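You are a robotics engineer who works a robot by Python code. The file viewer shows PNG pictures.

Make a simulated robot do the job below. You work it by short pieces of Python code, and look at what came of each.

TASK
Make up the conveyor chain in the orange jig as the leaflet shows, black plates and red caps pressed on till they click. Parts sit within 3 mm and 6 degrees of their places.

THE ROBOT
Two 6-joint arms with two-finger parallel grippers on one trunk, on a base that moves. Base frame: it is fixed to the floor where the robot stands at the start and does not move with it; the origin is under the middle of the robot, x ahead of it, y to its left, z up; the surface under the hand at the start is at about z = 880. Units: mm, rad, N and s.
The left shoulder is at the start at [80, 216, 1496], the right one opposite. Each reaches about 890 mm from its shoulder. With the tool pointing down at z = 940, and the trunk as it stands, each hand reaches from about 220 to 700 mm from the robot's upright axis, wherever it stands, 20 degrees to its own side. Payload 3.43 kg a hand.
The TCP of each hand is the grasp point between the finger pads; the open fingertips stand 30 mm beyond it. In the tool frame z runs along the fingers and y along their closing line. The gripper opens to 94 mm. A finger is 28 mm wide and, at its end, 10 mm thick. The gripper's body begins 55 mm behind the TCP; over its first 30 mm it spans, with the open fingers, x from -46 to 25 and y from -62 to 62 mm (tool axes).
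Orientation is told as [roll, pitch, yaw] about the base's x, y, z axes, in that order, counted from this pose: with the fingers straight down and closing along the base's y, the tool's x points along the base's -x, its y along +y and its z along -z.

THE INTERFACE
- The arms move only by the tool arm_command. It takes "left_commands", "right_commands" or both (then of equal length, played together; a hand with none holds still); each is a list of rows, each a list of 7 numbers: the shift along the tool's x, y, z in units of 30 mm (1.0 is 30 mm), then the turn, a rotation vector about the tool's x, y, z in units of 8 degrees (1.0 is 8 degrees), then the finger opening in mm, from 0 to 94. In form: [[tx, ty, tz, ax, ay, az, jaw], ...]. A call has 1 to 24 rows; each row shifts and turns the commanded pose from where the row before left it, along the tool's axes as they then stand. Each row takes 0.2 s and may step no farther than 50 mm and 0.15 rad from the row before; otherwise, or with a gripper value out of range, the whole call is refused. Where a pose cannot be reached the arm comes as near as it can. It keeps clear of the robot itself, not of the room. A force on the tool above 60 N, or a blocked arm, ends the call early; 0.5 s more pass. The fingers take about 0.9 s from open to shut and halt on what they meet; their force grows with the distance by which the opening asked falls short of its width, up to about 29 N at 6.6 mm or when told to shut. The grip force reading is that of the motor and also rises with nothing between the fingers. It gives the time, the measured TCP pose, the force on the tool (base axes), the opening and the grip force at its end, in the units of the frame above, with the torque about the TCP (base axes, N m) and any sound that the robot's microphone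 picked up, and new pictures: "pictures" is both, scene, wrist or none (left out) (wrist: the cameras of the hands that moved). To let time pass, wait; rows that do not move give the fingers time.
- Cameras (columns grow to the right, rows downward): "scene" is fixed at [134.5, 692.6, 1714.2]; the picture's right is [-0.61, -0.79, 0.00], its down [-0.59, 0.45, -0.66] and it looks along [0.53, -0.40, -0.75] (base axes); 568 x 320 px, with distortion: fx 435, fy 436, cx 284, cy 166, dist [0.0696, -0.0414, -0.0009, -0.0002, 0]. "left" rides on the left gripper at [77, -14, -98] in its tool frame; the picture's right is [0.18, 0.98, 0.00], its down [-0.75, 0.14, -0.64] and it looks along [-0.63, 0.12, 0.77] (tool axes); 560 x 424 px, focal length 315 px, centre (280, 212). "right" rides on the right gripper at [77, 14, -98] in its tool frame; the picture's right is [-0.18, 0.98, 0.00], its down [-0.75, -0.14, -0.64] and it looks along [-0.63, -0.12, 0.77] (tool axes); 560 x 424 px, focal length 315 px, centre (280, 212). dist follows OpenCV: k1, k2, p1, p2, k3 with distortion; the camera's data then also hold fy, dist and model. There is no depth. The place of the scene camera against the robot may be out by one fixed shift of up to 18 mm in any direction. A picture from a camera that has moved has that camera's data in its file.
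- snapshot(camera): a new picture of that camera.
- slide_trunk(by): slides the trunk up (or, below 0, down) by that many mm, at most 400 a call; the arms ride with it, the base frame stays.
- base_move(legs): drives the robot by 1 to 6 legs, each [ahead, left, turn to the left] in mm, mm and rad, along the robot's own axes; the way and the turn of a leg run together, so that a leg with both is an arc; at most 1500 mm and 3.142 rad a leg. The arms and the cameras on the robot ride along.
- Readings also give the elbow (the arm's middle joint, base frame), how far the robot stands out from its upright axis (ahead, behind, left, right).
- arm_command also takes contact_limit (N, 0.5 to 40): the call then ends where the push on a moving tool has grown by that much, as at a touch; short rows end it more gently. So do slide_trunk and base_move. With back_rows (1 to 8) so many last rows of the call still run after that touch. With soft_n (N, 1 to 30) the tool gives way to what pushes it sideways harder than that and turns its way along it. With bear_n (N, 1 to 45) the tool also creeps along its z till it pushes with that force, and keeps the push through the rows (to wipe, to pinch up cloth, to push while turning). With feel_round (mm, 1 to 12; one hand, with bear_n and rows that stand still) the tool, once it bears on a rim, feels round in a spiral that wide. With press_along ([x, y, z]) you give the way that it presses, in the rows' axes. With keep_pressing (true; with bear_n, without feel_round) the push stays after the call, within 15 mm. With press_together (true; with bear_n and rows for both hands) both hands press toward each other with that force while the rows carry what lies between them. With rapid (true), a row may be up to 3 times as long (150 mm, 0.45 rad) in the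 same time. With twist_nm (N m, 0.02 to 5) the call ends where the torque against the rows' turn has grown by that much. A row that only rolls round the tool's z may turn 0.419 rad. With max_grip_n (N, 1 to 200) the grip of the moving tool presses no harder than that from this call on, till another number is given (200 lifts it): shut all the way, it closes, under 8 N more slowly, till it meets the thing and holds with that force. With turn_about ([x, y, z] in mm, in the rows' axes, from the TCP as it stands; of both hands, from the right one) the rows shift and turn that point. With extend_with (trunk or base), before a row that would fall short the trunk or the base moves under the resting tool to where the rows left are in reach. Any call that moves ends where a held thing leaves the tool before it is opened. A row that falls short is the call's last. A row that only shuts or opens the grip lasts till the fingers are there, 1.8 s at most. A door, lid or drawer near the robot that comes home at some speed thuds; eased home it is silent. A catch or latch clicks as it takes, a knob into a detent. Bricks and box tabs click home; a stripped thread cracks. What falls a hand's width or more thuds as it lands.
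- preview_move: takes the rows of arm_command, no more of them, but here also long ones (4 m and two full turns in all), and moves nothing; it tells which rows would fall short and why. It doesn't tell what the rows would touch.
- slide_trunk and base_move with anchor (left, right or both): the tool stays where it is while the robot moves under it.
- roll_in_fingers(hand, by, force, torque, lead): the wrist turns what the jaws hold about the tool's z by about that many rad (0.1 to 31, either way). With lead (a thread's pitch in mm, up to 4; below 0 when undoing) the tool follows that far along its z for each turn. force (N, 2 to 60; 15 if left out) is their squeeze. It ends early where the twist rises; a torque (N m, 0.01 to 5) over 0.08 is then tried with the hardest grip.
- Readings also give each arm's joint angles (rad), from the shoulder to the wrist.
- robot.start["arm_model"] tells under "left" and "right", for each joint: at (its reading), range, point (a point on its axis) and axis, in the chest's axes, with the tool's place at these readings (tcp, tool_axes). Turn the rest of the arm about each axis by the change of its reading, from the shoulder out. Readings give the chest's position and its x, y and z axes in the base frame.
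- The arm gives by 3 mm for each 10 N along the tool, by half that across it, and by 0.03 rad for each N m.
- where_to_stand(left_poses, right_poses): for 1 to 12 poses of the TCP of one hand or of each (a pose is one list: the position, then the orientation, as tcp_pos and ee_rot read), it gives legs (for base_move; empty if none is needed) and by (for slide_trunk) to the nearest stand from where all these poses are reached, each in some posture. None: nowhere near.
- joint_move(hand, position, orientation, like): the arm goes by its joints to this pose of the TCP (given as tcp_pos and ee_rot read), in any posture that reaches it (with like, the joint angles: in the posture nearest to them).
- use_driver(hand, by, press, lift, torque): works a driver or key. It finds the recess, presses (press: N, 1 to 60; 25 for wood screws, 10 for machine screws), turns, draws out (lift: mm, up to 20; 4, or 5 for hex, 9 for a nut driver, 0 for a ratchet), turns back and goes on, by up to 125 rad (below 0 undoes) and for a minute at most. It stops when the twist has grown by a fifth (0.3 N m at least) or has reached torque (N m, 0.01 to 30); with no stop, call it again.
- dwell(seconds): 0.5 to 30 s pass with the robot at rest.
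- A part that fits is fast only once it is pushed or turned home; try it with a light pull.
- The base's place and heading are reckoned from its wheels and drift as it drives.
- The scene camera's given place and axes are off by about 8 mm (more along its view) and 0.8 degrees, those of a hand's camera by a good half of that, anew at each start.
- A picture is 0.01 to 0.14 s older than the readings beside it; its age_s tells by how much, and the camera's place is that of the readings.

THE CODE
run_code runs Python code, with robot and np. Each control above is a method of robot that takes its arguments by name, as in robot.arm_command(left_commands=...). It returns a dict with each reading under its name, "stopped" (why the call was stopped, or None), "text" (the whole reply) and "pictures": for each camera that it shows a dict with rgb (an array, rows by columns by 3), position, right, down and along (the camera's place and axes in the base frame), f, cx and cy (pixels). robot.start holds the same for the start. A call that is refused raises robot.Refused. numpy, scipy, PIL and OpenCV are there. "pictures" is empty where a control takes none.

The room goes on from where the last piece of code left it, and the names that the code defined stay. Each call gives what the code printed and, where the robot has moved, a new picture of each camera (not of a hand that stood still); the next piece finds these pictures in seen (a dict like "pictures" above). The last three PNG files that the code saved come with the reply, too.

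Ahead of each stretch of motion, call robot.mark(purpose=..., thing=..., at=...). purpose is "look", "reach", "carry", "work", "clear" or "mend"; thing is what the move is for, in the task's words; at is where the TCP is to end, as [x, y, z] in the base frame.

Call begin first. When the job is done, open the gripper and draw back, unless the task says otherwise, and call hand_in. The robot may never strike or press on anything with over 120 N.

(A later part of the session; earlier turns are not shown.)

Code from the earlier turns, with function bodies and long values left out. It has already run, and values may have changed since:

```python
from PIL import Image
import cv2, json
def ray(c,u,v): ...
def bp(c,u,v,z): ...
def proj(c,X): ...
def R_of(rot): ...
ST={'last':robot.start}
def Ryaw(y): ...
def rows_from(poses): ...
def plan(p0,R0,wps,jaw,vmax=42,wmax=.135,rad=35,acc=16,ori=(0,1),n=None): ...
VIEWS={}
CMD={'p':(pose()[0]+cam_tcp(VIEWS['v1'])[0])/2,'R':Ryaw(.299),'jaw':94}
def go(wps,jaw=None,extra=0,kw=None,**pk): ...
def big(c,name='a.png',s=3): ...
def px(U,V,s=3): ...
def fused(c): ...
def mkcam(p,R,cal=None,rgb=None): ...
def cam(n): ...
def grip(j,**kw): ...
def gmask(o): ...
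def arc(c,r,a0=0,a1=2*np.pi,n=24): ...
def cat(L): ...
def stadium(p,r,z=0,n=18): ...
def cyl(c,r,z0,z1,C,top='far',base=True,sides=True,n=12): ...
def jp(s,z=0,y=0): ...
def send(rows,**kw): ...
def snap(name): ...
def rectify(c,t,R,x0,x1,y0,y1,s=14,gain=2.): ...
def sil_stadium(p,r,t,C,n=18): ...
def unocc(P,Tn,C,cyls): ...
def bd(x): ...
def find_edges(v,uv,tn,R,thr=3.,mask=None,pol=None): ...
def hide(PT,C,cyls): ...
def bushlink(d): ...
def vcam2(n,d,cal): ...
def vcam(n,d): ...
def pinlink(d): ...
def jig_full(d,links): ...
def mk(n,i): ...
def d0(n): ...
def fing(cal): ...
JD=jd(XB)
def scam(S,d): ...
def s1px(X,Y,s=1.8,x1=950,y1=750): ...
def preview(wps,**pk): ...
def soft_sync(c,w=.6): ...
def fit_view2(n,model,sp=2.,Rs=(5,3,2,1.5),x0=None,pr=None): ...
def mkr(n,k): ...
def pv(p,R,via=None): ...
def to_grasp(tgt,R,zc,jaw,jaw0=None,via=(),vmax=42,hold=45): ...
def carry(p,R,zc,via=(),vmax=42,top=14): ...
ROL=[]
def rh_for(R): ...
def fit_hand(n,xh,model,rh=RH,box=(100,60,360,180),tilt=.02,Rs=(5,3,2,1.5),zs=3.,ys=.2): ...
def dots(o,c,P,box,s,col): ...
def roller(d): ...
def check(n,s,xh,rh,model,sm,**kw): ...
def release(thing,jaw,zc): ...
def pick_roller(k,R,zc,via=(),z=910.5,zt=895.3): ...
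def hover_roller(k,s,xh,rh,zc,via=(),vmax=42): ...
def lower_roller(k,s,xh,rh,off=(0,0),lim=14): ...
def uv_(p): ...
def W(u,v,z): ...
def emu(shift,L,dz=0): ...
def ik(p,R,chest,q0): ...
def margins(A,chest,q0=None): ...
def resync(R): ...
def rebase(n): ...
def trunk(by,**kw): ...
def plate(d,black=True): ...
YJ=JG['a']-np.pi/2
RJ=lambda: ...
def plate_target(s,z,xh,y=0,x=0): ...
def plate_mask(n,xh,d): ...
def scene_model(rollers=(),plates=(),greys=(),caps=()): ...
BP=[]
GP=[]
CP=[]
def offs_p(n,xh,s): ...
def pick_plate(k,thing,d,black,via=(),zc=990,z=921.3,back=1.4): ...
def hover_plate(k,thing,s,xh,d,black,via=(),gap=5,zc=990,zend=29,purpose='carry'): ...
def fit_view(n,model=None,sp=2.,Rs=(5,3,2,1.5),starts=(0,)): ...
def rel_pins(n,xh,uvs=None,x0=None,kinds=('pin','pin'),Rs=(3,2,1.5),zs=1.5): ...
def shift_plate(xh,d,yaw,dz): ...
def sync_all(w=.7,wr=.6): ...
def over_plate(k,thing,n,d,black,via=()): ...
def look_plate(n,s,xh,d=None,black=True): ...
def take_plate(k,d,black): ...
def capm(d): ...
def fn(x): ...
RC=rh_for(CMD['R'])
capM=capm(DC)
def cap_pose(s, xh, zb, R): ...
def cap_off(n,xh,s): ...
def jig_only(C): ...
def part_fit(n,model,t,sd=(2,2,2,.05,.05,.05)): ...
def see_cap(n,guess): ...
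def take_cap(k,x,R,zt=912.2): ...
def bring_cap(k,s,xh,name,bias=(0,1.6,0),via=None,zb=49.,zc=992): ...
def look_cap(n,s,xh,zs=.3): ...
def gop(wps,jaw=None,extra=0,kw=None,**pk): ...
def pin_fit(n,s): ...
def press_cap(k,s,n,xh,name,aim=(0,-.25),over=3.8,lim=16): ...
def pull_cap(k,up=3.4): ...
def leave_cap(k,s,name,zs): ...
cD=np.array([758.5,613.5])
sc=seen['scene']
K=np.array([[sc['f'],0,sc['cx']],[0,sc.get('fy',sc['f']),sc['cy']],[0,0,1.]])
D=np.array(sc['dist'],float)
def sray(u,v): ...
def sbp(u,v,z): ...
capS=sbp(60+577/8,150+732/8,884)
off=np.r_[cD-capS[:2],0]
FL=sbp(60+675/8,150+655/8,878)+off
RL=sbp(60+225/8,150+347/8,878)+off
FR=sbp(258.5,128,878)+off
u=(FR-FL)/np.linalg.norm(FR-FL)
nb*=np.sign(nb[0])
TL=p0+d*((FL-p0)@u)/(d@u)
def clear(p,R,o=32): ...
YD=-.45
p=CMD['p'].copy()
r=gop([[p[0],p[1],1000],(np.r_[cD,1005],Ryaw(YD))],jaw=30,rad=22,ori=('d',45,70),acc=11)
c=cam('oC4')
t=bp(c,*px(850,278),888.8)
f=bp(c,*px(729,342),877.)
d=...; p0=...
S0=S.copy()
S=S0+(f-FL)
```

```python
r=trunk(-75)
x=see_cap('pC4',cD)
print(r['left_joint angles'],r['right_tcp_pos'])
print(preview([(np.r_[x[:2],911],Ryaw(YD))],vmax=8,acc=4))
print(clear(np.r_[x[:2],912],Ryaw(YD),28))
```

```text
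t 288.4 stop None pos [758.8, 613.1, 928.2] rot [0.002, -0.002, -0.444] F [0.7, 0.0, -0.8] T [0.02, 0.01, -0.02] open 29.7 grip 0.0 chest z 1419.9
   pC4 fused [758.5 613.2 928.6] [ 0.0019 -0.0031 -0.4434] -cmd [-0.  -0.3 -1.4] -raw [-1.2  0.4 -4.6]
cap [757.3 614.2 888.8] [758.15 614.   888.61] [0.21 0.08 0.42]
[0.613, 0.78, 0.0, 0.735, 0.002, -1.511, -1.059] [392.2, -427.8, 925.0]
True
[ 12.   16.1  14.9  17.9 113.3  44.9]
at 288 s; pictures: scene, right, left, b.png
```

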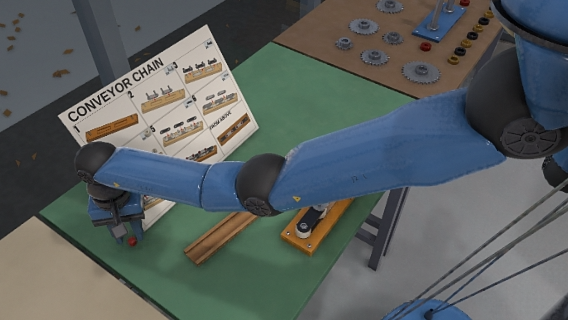

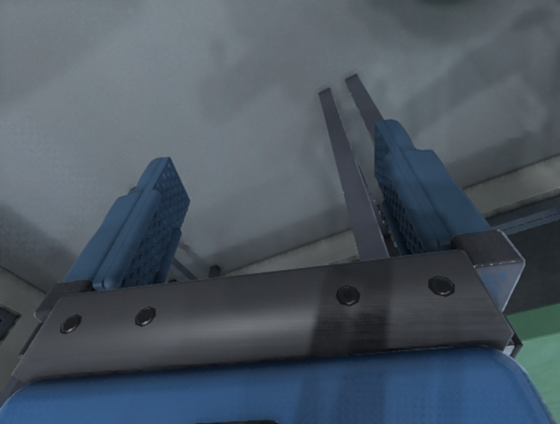

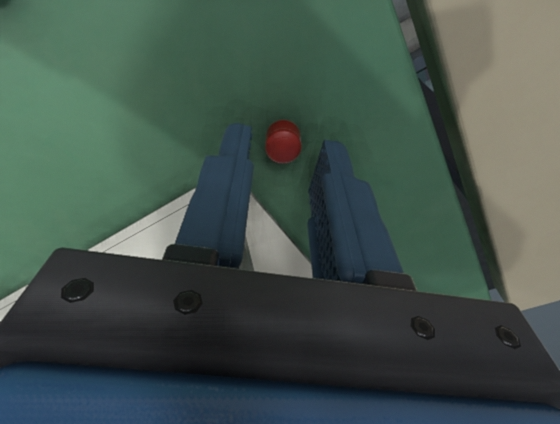

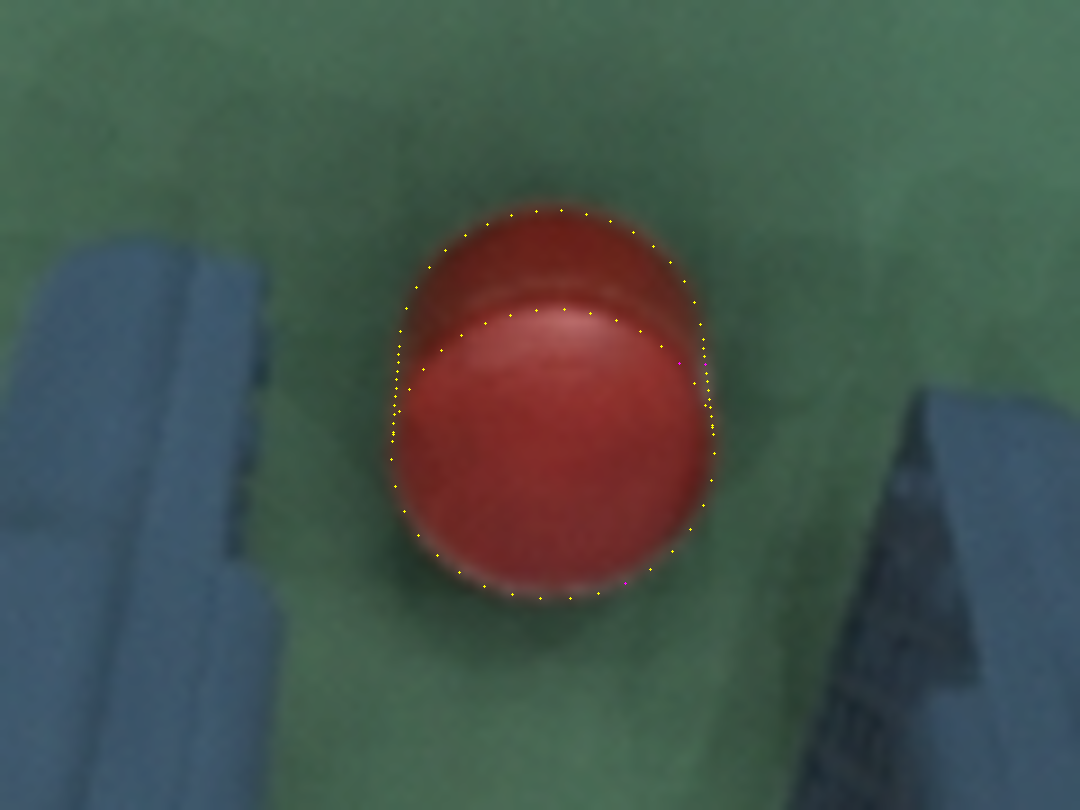

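```python
def take_cap(k,x,R,zt=912.2,j=30):
    n='pC%d'%k
    CMD['p']=CMD['p']+.8*(fused(VIEWS[n])[0]-CMD['p'])
    tgt=np.array([x[0],x[1],zt+(x[2]-888.8)*.5])
    r=go([[tgt[0],tgt[1],tgt[2]+9],(tgt,R)],jaw=j,vmax=8,acc=4,rad=4,ori=(0,.5),kw=dict(contact_limit=5))
    c=snap('qC%d'%k);z=fused(c)[0][2]
    dz=float(np.clip(tgt[2]-.2-z,-1.5,1.5));print('dz',dz)
    if abs(dz)>.6 or r['stopped']:
        p=CMD['p']+[0,0,dz*.8]
        r=send(rows_from([(CMD['p'],CMD['R'],j),(p,CMD['R'],23),(p,CMD['R'],0)]));CMD['p']=p;CMD['jaw']=0
    else: grip(0)
    c=snap('gC%d'%k);sync_all(.6,.3)
    z=fused(c)[0][2]
    xh,o=fit_hand('gC%d'%k,np.array([0,0.4,z-x[2],0,0,0.]),capM,rh=RC,box=(230,110,110,100),ys=.001,zs=.4,tilt=.01)
    Image.fromarray(cv2.resize(o,None,fx=2.5,fy=2.5)).save('b.png')
    return xh
xg=take_cap(4,x,CMD['R'])
```

```text
t 289.7 stop None pos [758.2, 614.2, 912.2] rot [0.004, -0.004, -0.444] F [0.2, 0.1, -0.2] T [-0.02, -0.05, 0.0] open 29.7 grip 0.0 chest z 1420.2
   qC4 fused [758.1 614.4 912.3] [ 0.0042 -0.0042 -0.444 ] -cmd [-0.   0.4  0.2] -raw [-1.2  0.8 -4.1]
dz -0.3979261218141801
t 290.4 stop None pos [758.1, 613.9, 912.8] rot [0.004, -0.005, -0.452] F [0.0, -0.2, -0.6] T [0.01, -0.02, -0.02] open 16.1 grip 28.9 chest z 1420.2
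   gC4 fused [758.2 614.3 913. ] [ 0.0033 -0.0042 -0.4522] -cmd [0.1 0.3 0.9] -raw [-1.1  0.7 -3.4]
in hand [-0.711, 0.522, 24.296, 0.001, -0.001, 0.0] [0.22  0.195 0.385 0.009 0.008 0.001]
at 290 s; pictures: scene, left, b.png
```

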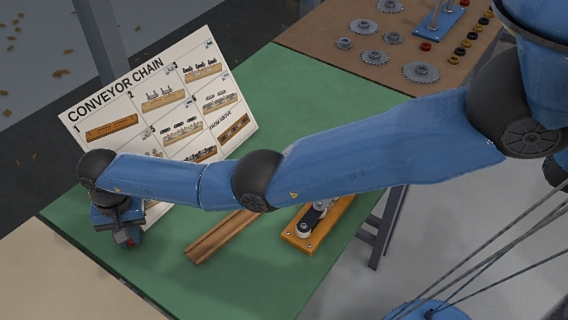

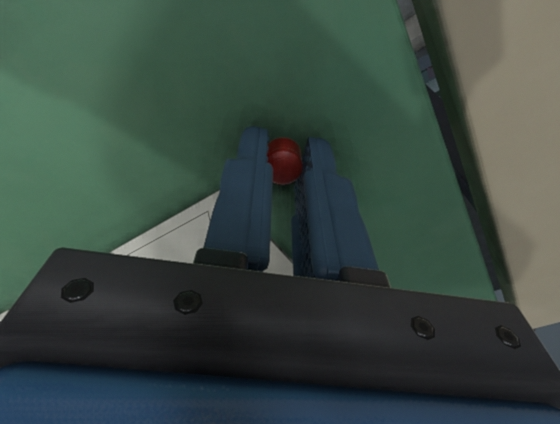

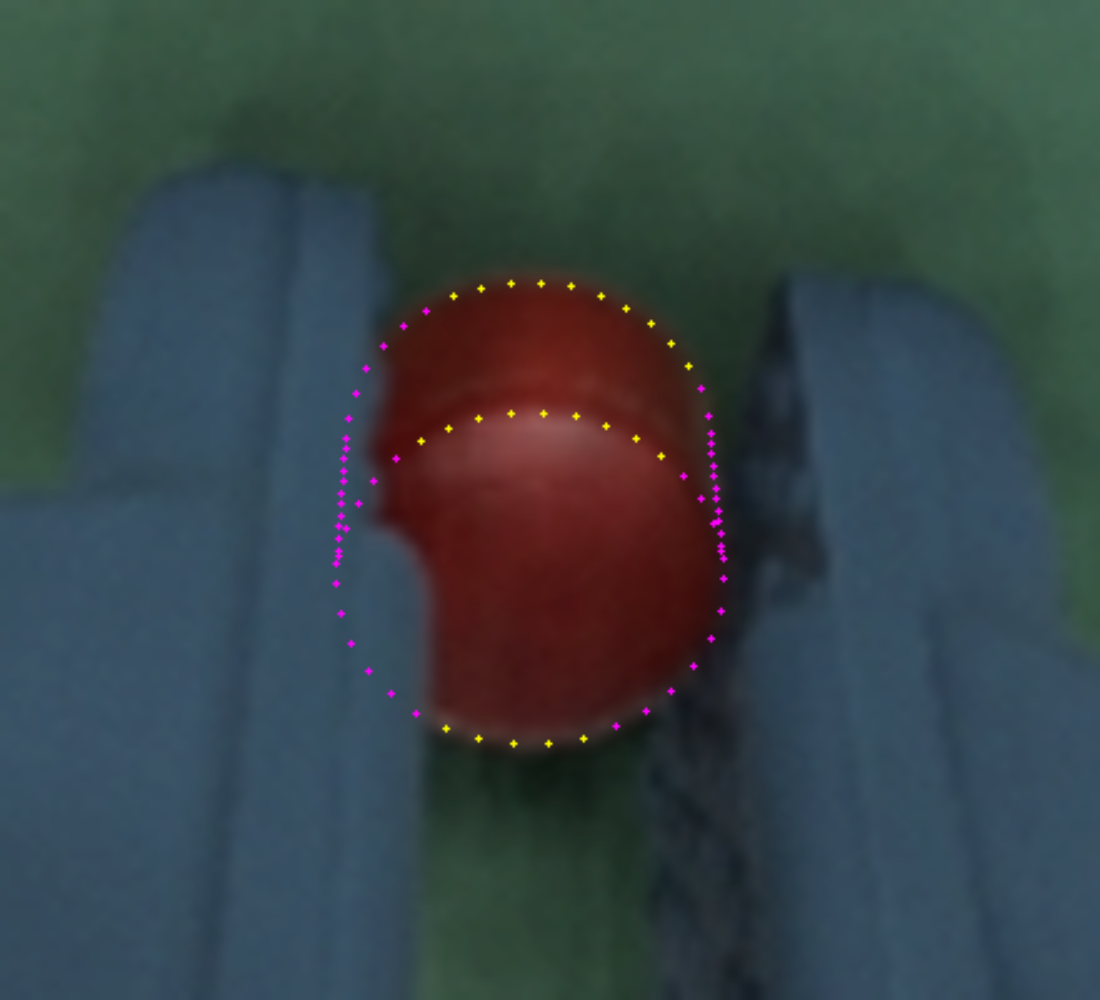

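```python
robot.mark(purpose='carry',thing='fourth red cap',at=[562.4,249.,967.])
r=trunk(76)
assert not r['stopped'] and 14.5<r['left_opening']<17.5
sync_all(.7,.5)
xh=bring_cap(4,1.5,xg,'fourth red cap',bias=(.2,1.4,0),via=[],zc=995)
print('with grasp fit',cap_off('hC4',xg,1.5).round(2))
```

```text
t 291.9 stop None pos [758.3, 614.3, 988.7] rot [0.004, -0.005, -0.452] F [0.3, 0.0, 0.6] T [0.01, -0.03, -0.02] open 15.7 grip 28.7 chest z 1496.3
t 295.5 stop None pos [564.9, 248.5, 982.6] rot [0.002, 0.007, 0.31] F [0.8, 0.7, -1.1] T [0.01, -0.01, 0.0] open 15.7 grip 28.9 chest z 1496.3
   hC4 fused [563.9 248.4 981.8] [0.0013 0.0064 0.3106] -cmd [ 1.8 -0.4  1.1] -raw [ 0.3  0.9 -1.4]
in hand [-0.319, -0.117, 24.333, -0.001, -0.002, 0.0] [0.199 0.235 0.296 0.01  0.009 0.001]
view corr [-1.3308 -0.9989 -0.0269 -0.0007 -0.0026  0.0009] [0.1005 0.1661 0.1086 0.0013 0.0012 0.0007]
part in jig frame [-0.88 -0.17 61.91] [ 0.0012 -0.0022  0.0041]
cap bottom [-0.89 -0.12 50.01]
with grasp fit [-0.25 -0.51 50.05]
at 295 s; pictures: scene, right, left, b.png, c.png
```

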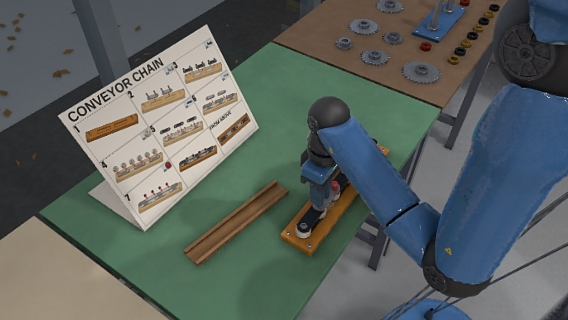

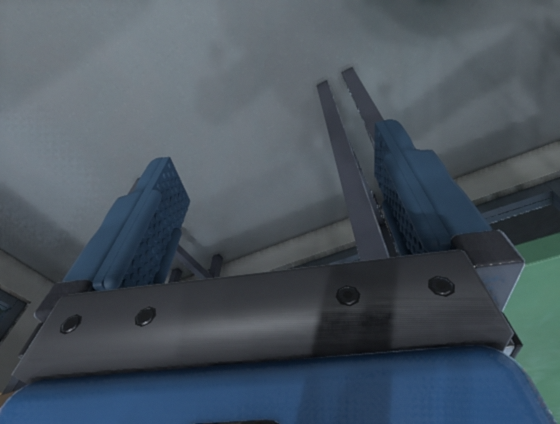

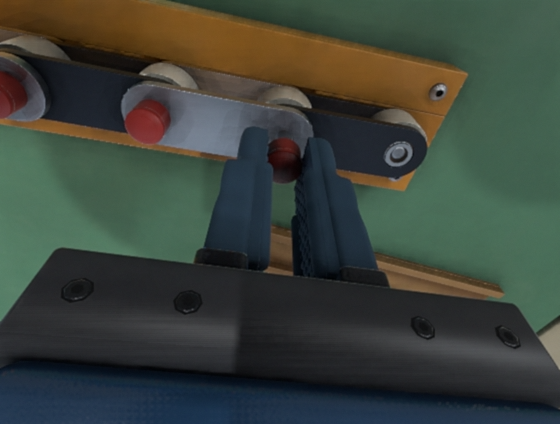

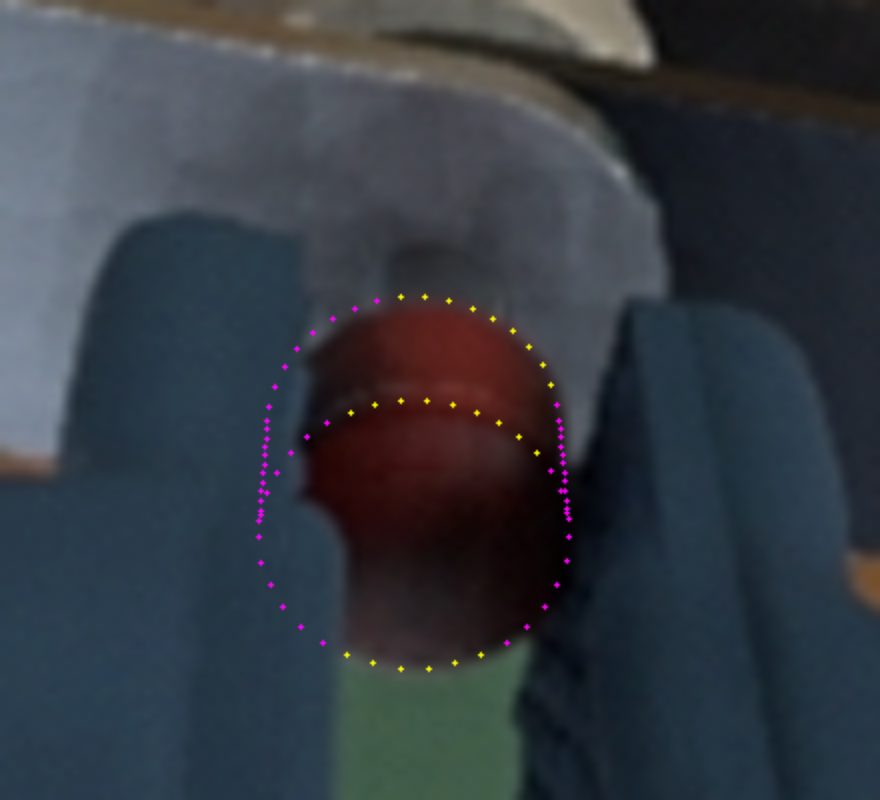

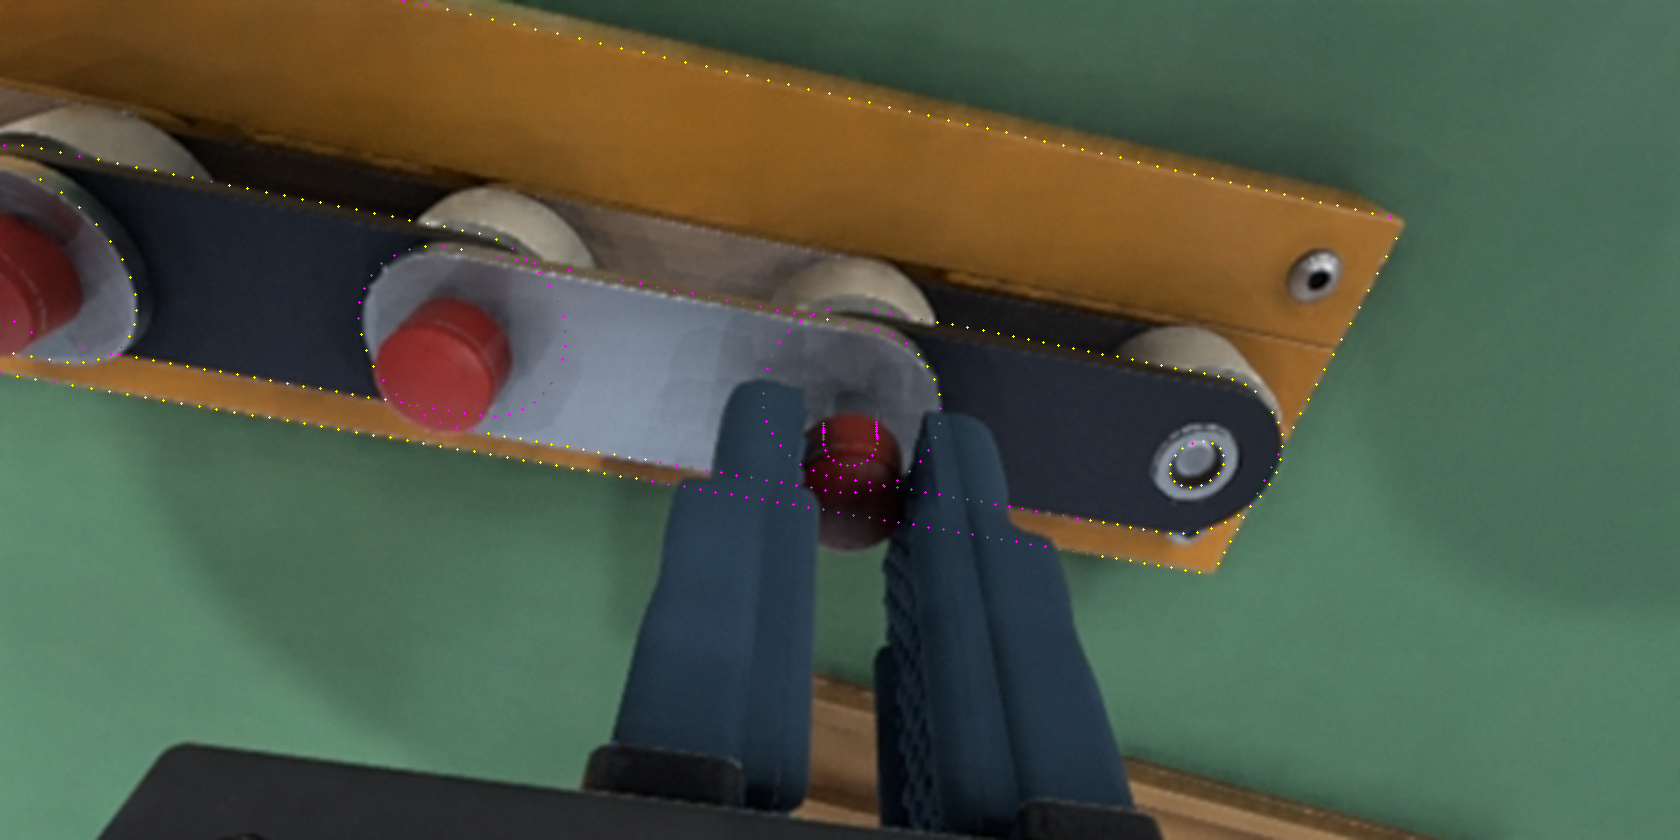

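```python
r=press_cap(4,1.5,'hC4',xg,'fourth red cap',aim=(0.2,-.35),over=4.4)
if 'heard: snap' in r['text']: zs=pull_cap(4,3.0)
```

```text
t 297.7 stop None pos [563.6, 248.4, 964.9] rot [0.002, 0.001, 0.309] F [-0.2, 4.1, 12.4] T [0.07, 0.01, 0.02] open 15.7 grip 29.3 chest z 1497.3
   >> heard: snap
   jC4 fused [562.5 248.2 965.8] [0.003  0.0003 0.3101] -cmd [ 0.7 -1.   4.5] -raw [-0.7  0.2  2.1]
in hand [-0.26, 0.237, 24.496, -0.001, -0.005, 0.0] [0.328 0.267 0.557 0.01  0.009 0.001]
view corr [-0.4838 -0.9046  0.5716 -0.0005 -0.0023  0.0017] [0.0898 0.1571 0.103  0.0013 0.0011 0.0007]
part in jig frame [-0.4   0.31 46.35] [-0.0072 -0.0036  0.0045]
cap bottom [-0.38  0.29 34.45]
t 299.0 stop None pos [563.1, 247.8, 966.9] rot [0.004, 0.008, 0.31] F [0.3, 0.2, -6.9] T [0.07, -0.04, 0.0] open 15.7 grip 28.4 chest z 1496.9
   kC4 fused [562.5 247.8 967. ] [0.0043 0.0063 0.3106] -cmd [ 0.7 -1.5 -1.8] -raw [-0.8 -0.3 -4.2]
at 299 s; pictures: scene, left, b.png, c.png, a.png
```

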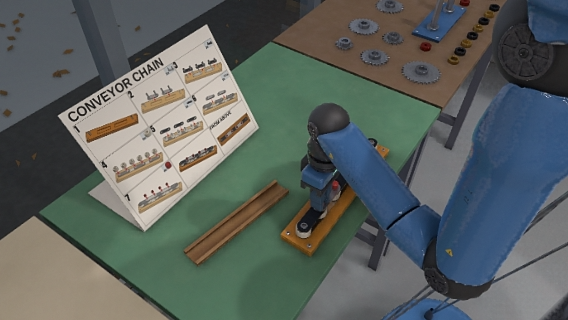

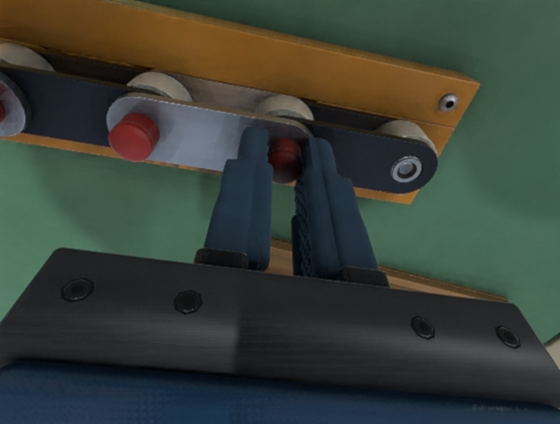

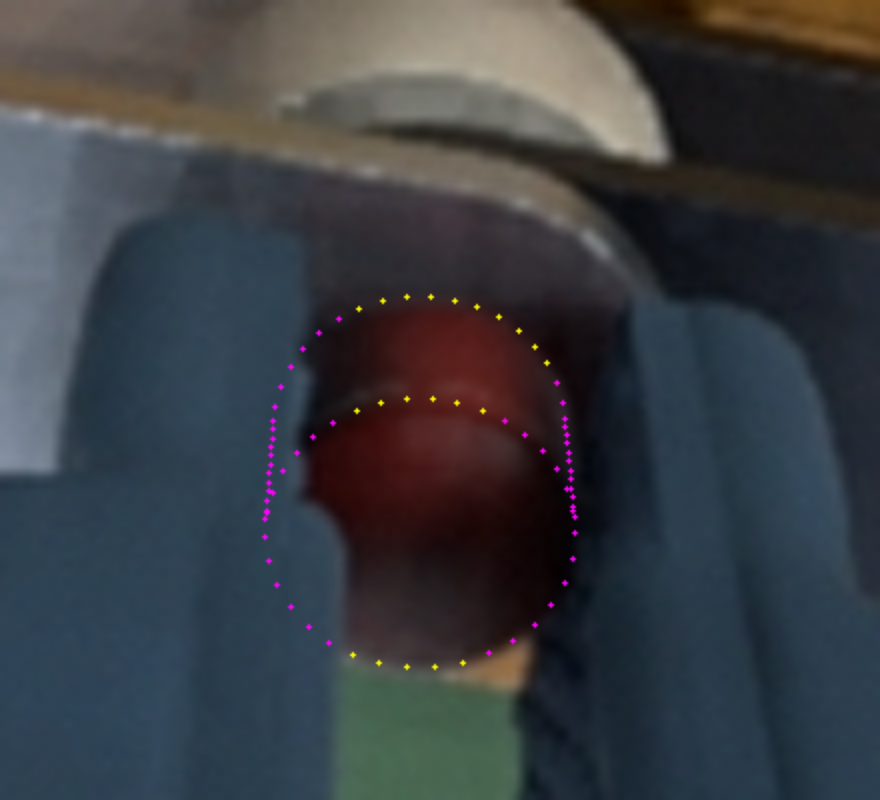

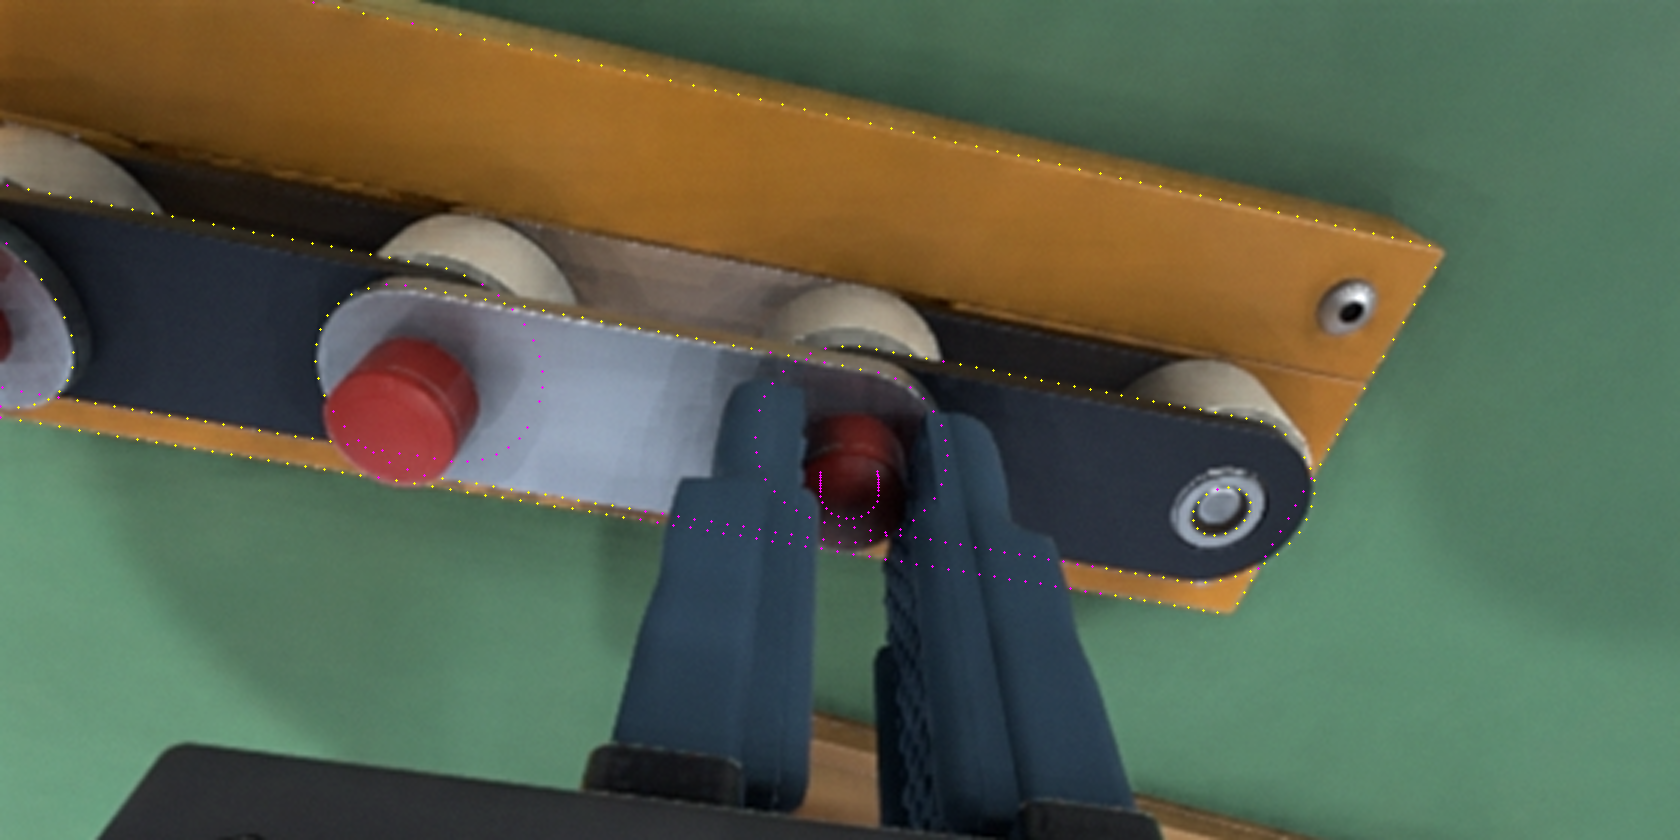

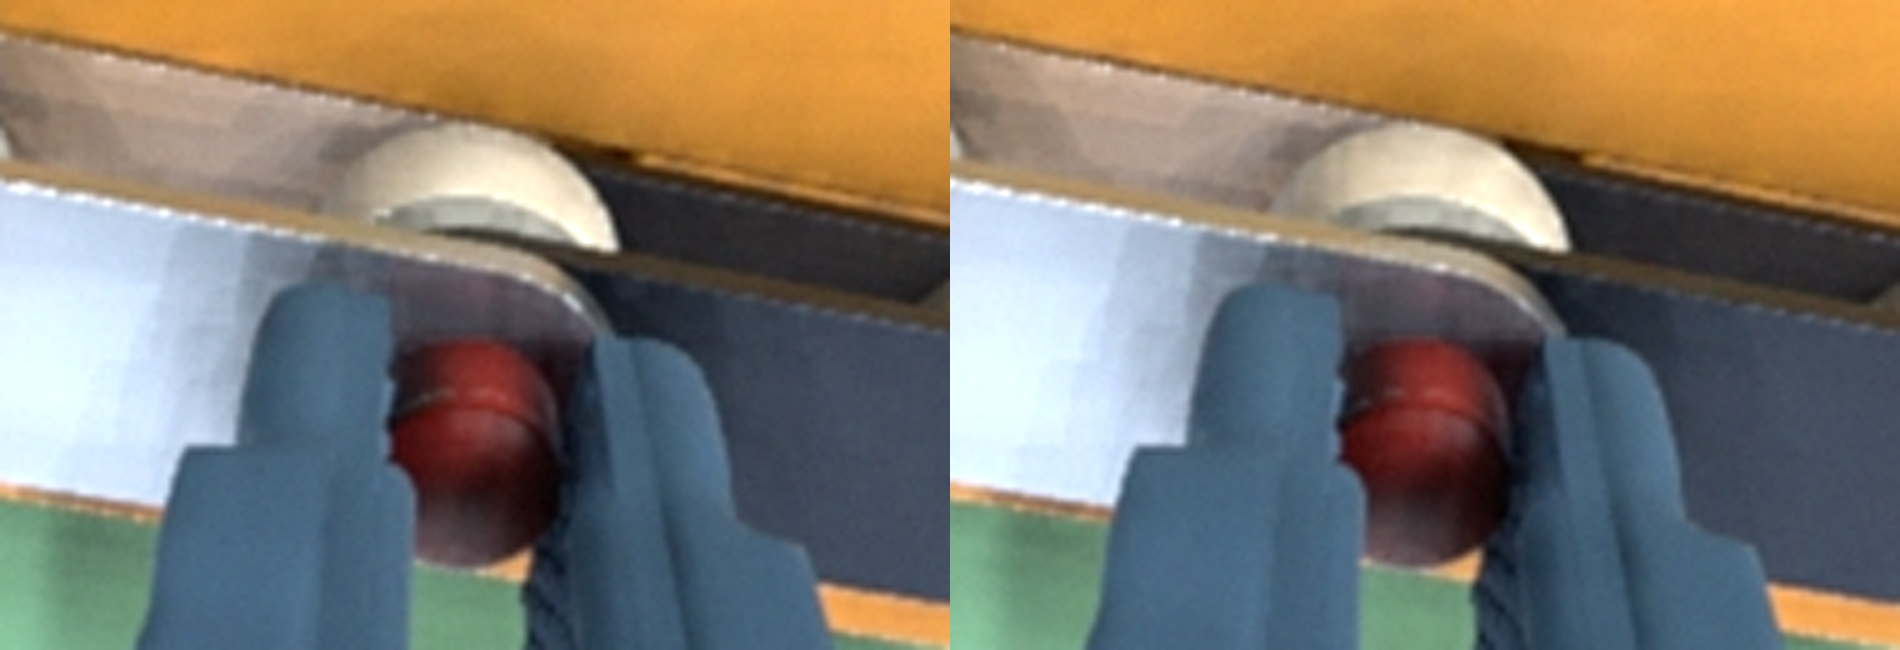

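```python
c=leave_cap(4,1.5,'fourth red cap',zs);big(c,'a.png')
pts=np.array([jp(-2.85,25),jp(-1.5,47),jp(0,30),jp(1.5,47),jp(2.85,25),jp(0,0,40)])
for y,z,pit in((60,1060,-.3),(80,1070,-.35),(110,1070,-.4),(70,1080,-.3)):
    p=jp(0.1,0,y);p[2]=z;R=R_of([0,pit,YJ])
    cc=mkcam(p,R,rgb=c['rgb']);print(y,z,pit,p.round(),R[:,2].round(2),proj(cc,pts).round().tolist())
    q=CMD['p'];print(preview([[q[0],q[1],1010],(p,R)],rad=25,ori=('d',30,10),acc=11))
```

```text
t 299.8 stop None pos [563.2, 249.4, 965.8] rot [0.002, 0.002, 0.31] F [-1.5, 0.3, 3.5] T [0.02, 0.01, -0.02] open 15.7 grip 29.0 chest z 1496.3
t 300.9 stop None pos [561.8, 247.1, 965.1] rot [0.002, 0.004, 0.31] F [1.4, 1.1, -0.6] T [0.0, 0.02, -0.02] open 29.8 grip 0.0 chest z 1497.3
   rC4 fused [562.6 247.4 965.3] [0.002  0.0039 0.3102] -cmd [ 0.2 -0.4  0.2] -raw [-0.6 -0.6 -2. ]
60 1060 -0.3 [ 532.  145. 1060.] [ 0.28  0.09 -0.96] [[15.0, 47.0], [132.0, 90.0], [268.0, 100.0], [389.0, 137.0], [482.0, 136.0], [280.0, 27.0]]
True
80 1070 -0.35 [ 513.  139. 1070.] [ 0.33  0.1  -0.94] [[33.0, 53.0], [141.0, 94.0], [267.0, 102.0], [379.0, 137.0], [467.0, 136.0], [278.0, 34.0]]
True
110 1070 -0.4 [ 485.  130. 1070.] [ 0.37  0.12 -0.92] [[49.0, 74.0], [149.0, 112.0], [264.0, 118.0], [367.0, 151.0], [450.0, 148.0], [274.0, 56.0]]
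True
70 1080 -0.3 [ 523.  142. 1080.] [ 0.28  0.09 -0.96] [[35.0, 46.0], [143.0, 85.0], [268.0, 95.0], [380.0, 129.0], [467.0, 129.0], [279.0, 27.0]]
True
at 301 s; pictures: scene, left, a.png
```

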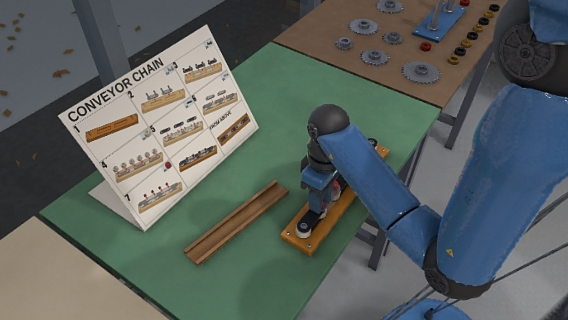

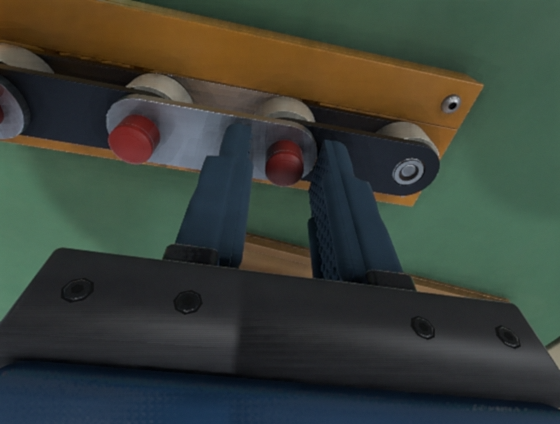

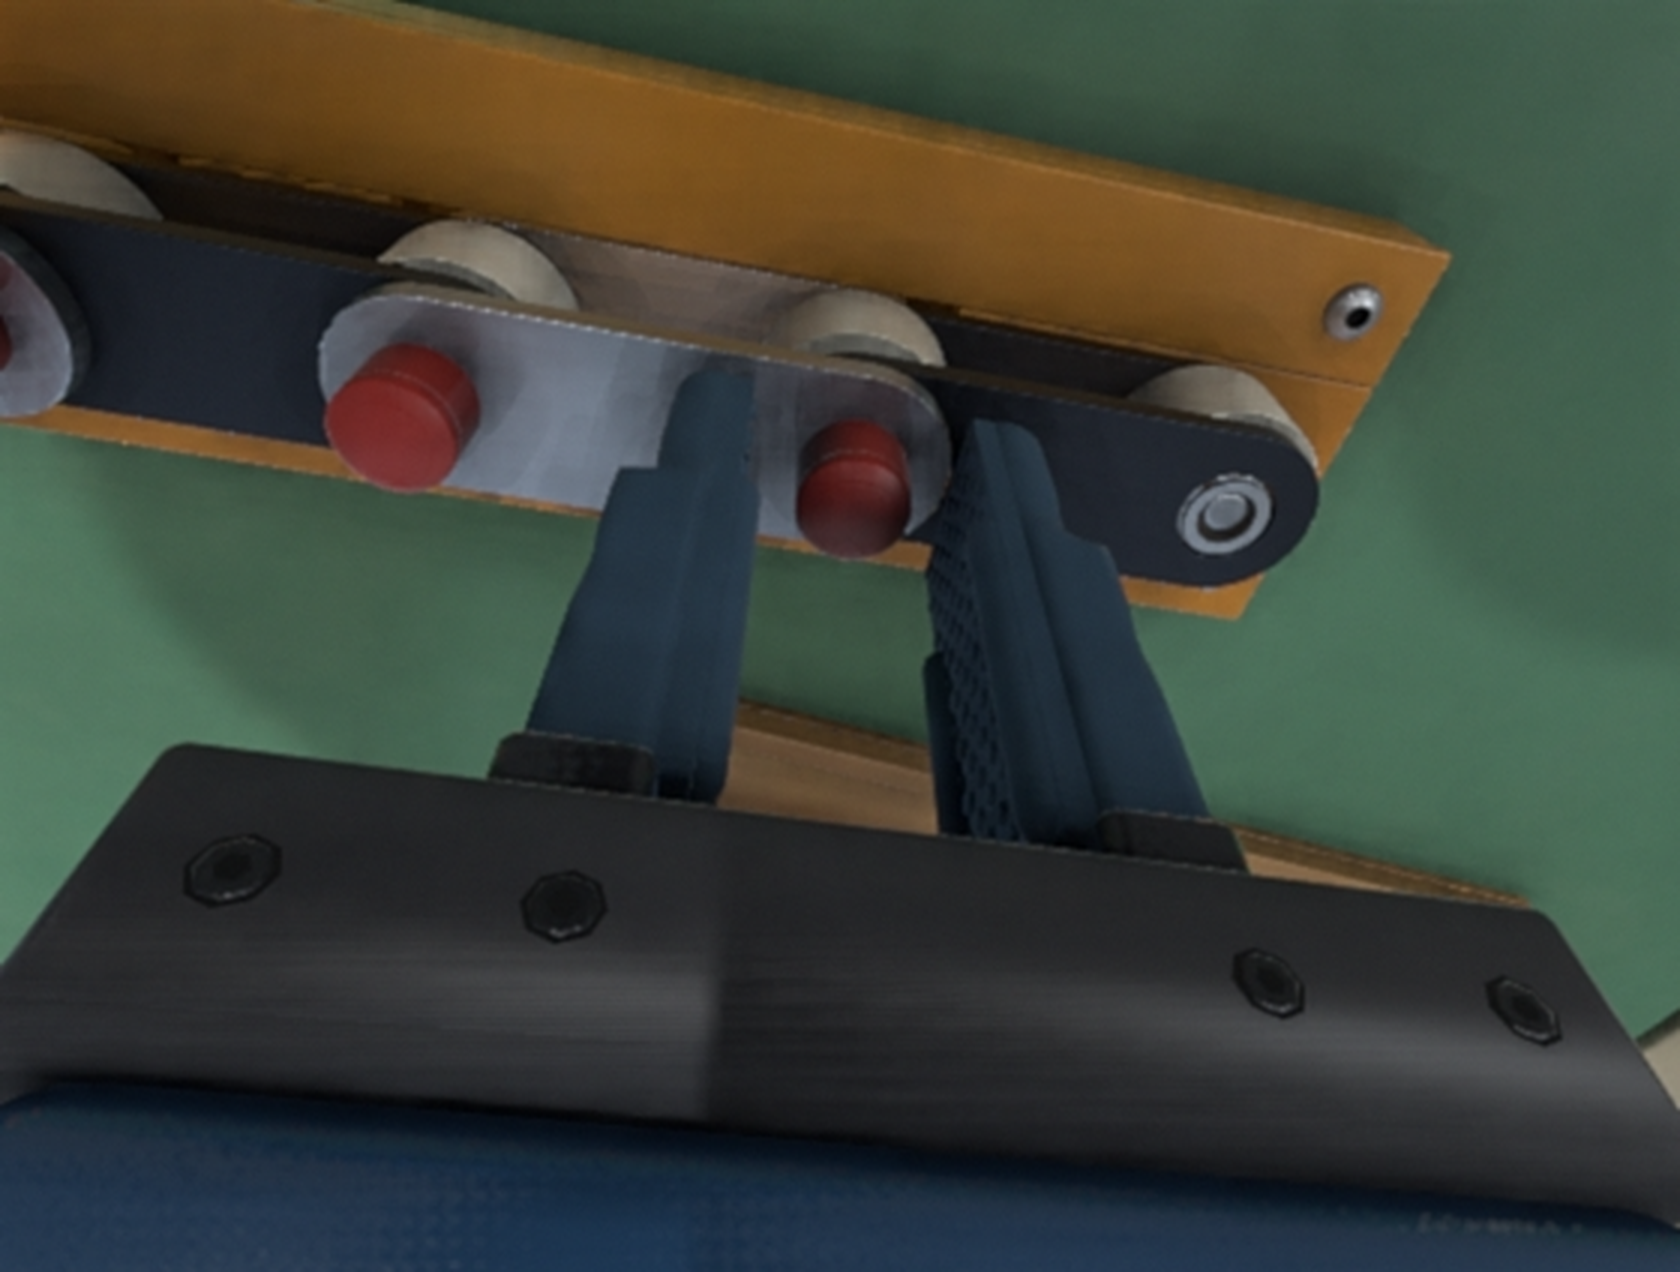

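```python
p=jp(0.1,0,75);p[2]=1080;R=R_of([0,-.35,YJ]);q=CMD['p'].copy()
wps=[[q[0],q[1],1010],(p,R)]
A=plan(CMD['p'],CMD['R'],wps,30,rad=25,ori=('d',30,10),acc=11)
M=margins(A,ST['last']['chest position']);print(M[:,3:].round(2))
print([ (j['range']) for j in robot.start['arm_model']['left']['joints']] if 'joints' in robot.start['arm_model']['left'] else robot.start['arm_model']['left'].keys())
robot.mark(purpose='clear',thing='conveyor chain',at=[float(a) for a in p])
r=gop(wps,jaw=lambda f:30 if f<.2 else 94,rad=25,ori=('d',30,10),acc=11)
c=snap('end');big(c)
```

```text
[[-0.07 -0.17  1.97  0.   -1.8   0.37  0.  ]
 [-0.07 -0.17  1.99  0.   -1.82  0.37  0.  ]
 [-0.07 -0.16  2.04  0.   -1.87  0.37  0.  ]
 [-0.11 -0.18  2.13 -0.02 -1.9   0.41  0.  ]
 [-0.26 -0.24  2.24 -0.08 -1.88  0.54  0.  ]
 [-0.44 -0.27  2.32 -0.17 -1.87  0.68  0.  ]
 [-0.58 -0.28  2.36 -0.26 -1.87  0.79  0.  ]
 [-0.67 -0.27  2.38 -0.3  -1.89  0.85  0.  ]
 [-0.69 -0.26  2.38 -0.31 -1.91  0.86  0.  ]]
dict_keys(['at', 'range', 'point', 'axis', 'slides', 'tcp', 'tool_axes'])
t 303.0 stop None pos [520.1, 140.1, 1079.3] rot [-0.002, -0.346, 0.316] F [0.5, 0.0, -0.2] T [0.01, -0.01, 0.03] open 94.0 grip 0.1 chest z 1497.3
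   end fused [ 519.8  140.8 1079.4] [-0.0029 -0.3461  0.3158] -cmd [ 1.9  0.4 -0.6] -raw [ 0.5  1.  -2.2]
at 303 s; pictures: scene, left, a.png
```

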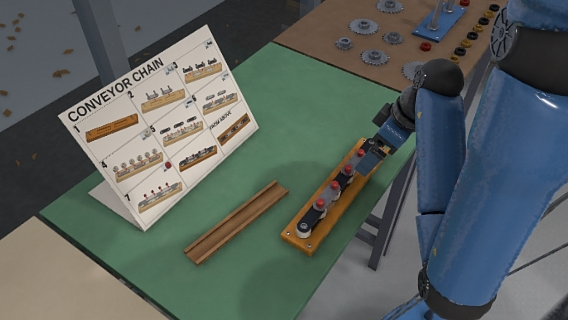

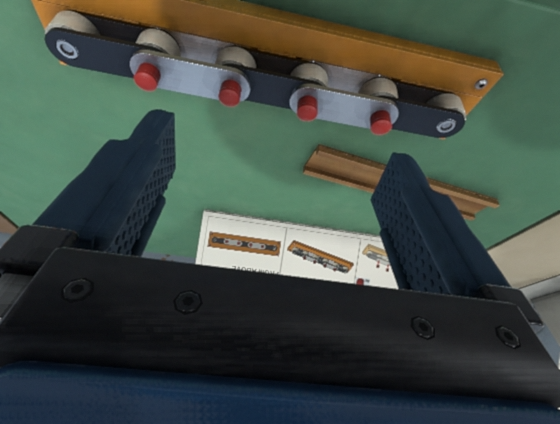

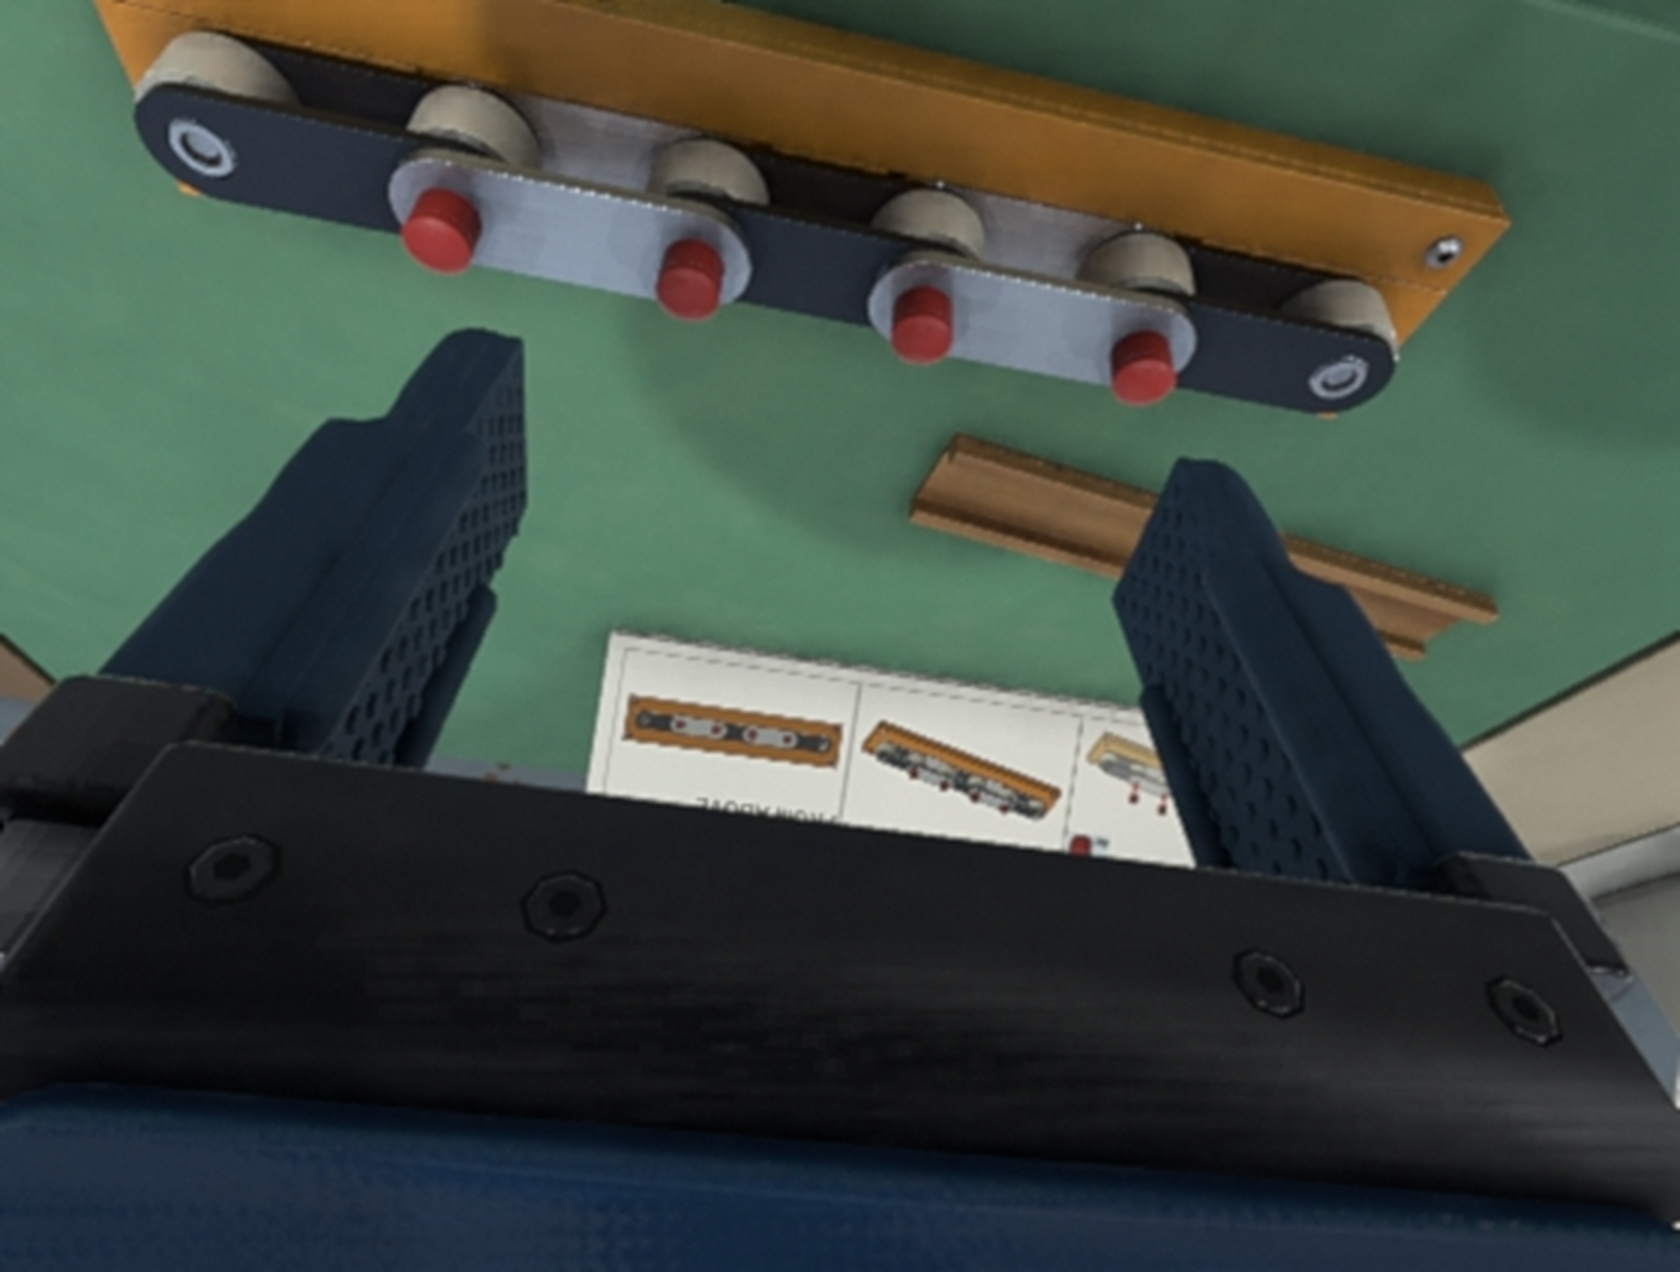

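```python
v=VIEWS['end'];v['mask']=gmask(94)
base=scene_model(ROL,BP,GP,CP)
def full(C):
    L=[base(C)]
    for s in CP:
        P,T=cyl(np.array([s*JD['p'],0]),8.46,35,46.9,C,top='all',n=14);L.append((P,T))
    return cat(L)
o=fit_view('end',full,sp=3);Image.fromarray(o[:500]).save('a.png')
for s in CP: part_fit('end',capM,(s*JD['p'],0,46.9),sd=(3,3,.7,.02,.02,.001))
for s in GP: part_fit('end',lambda C:stadium(JD['p'],15.2,0.),(s*JD['p'],0,33.9),sd=(3,3,.7,.03,.03,.1))
for s in(-2.5,2.5): part_fit('end',lambda C:cat([arc([0,0,0],4.7,n=20),arc([0,0,0],7.5,n=20)]),(s*JD['p'],0,29.2),sd=(3,3,.7,.02,.02,.001))
s0=robot.start['pictures']['scene']['rgb'];s1=robot.snapshot(camera='scene')['pictures']['scene']['rgb']
Image.fromarray(cv2.resize(np.vstack([s0,s1]),None,fx=2.4,fy=2.4,interpolation=cv2.INTER_CUBIC)).save('b.png')
```

```text
view corr [-2.8669 -1.4464  0.0868 -0.0017 -0.0026 -0.0015] [0.255  0.2131 0.1679 0.0009 0.0015 0.0007]
end part [-0.47 -1.1  -0.51] [-0.0087 -0.0009 -0.    ] [0.29 0.55 0.66]
end part [-0.01 -1.11 -0.39] [-0.0085  0.0048  0.    ] [0.15 0.55 0.67]
end part [-0.05 -0.98 -0.37] [-0.012  -0.0026  0.    ] [0.18 0.56 0.67]
end part [ 0.33 -0.5  -0.36] [-0.0093 -0.0031  0.    ] [0.35 0.57 0.65]
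end part [-0.01 -0.25  0.13] [-0.0055  0.0071 -0.0079] [0.19 0.48 0.58]
end part [-0.12 -0.01  0.05] [-0.0108 -0.0031  0.0102] [0.23 0.51 0.62]
end part [ 0.26  0.04 -0.15] [ 0.0063 -0.0061 -0.    ] [0.48 0.56 0.67]
end part [-0.32 -0.34 -0.03] [ 0.0018 -0.0001  0.    ] [0.56 0.59 0.67]
at 303 s; pictures: a.png, b.png
```

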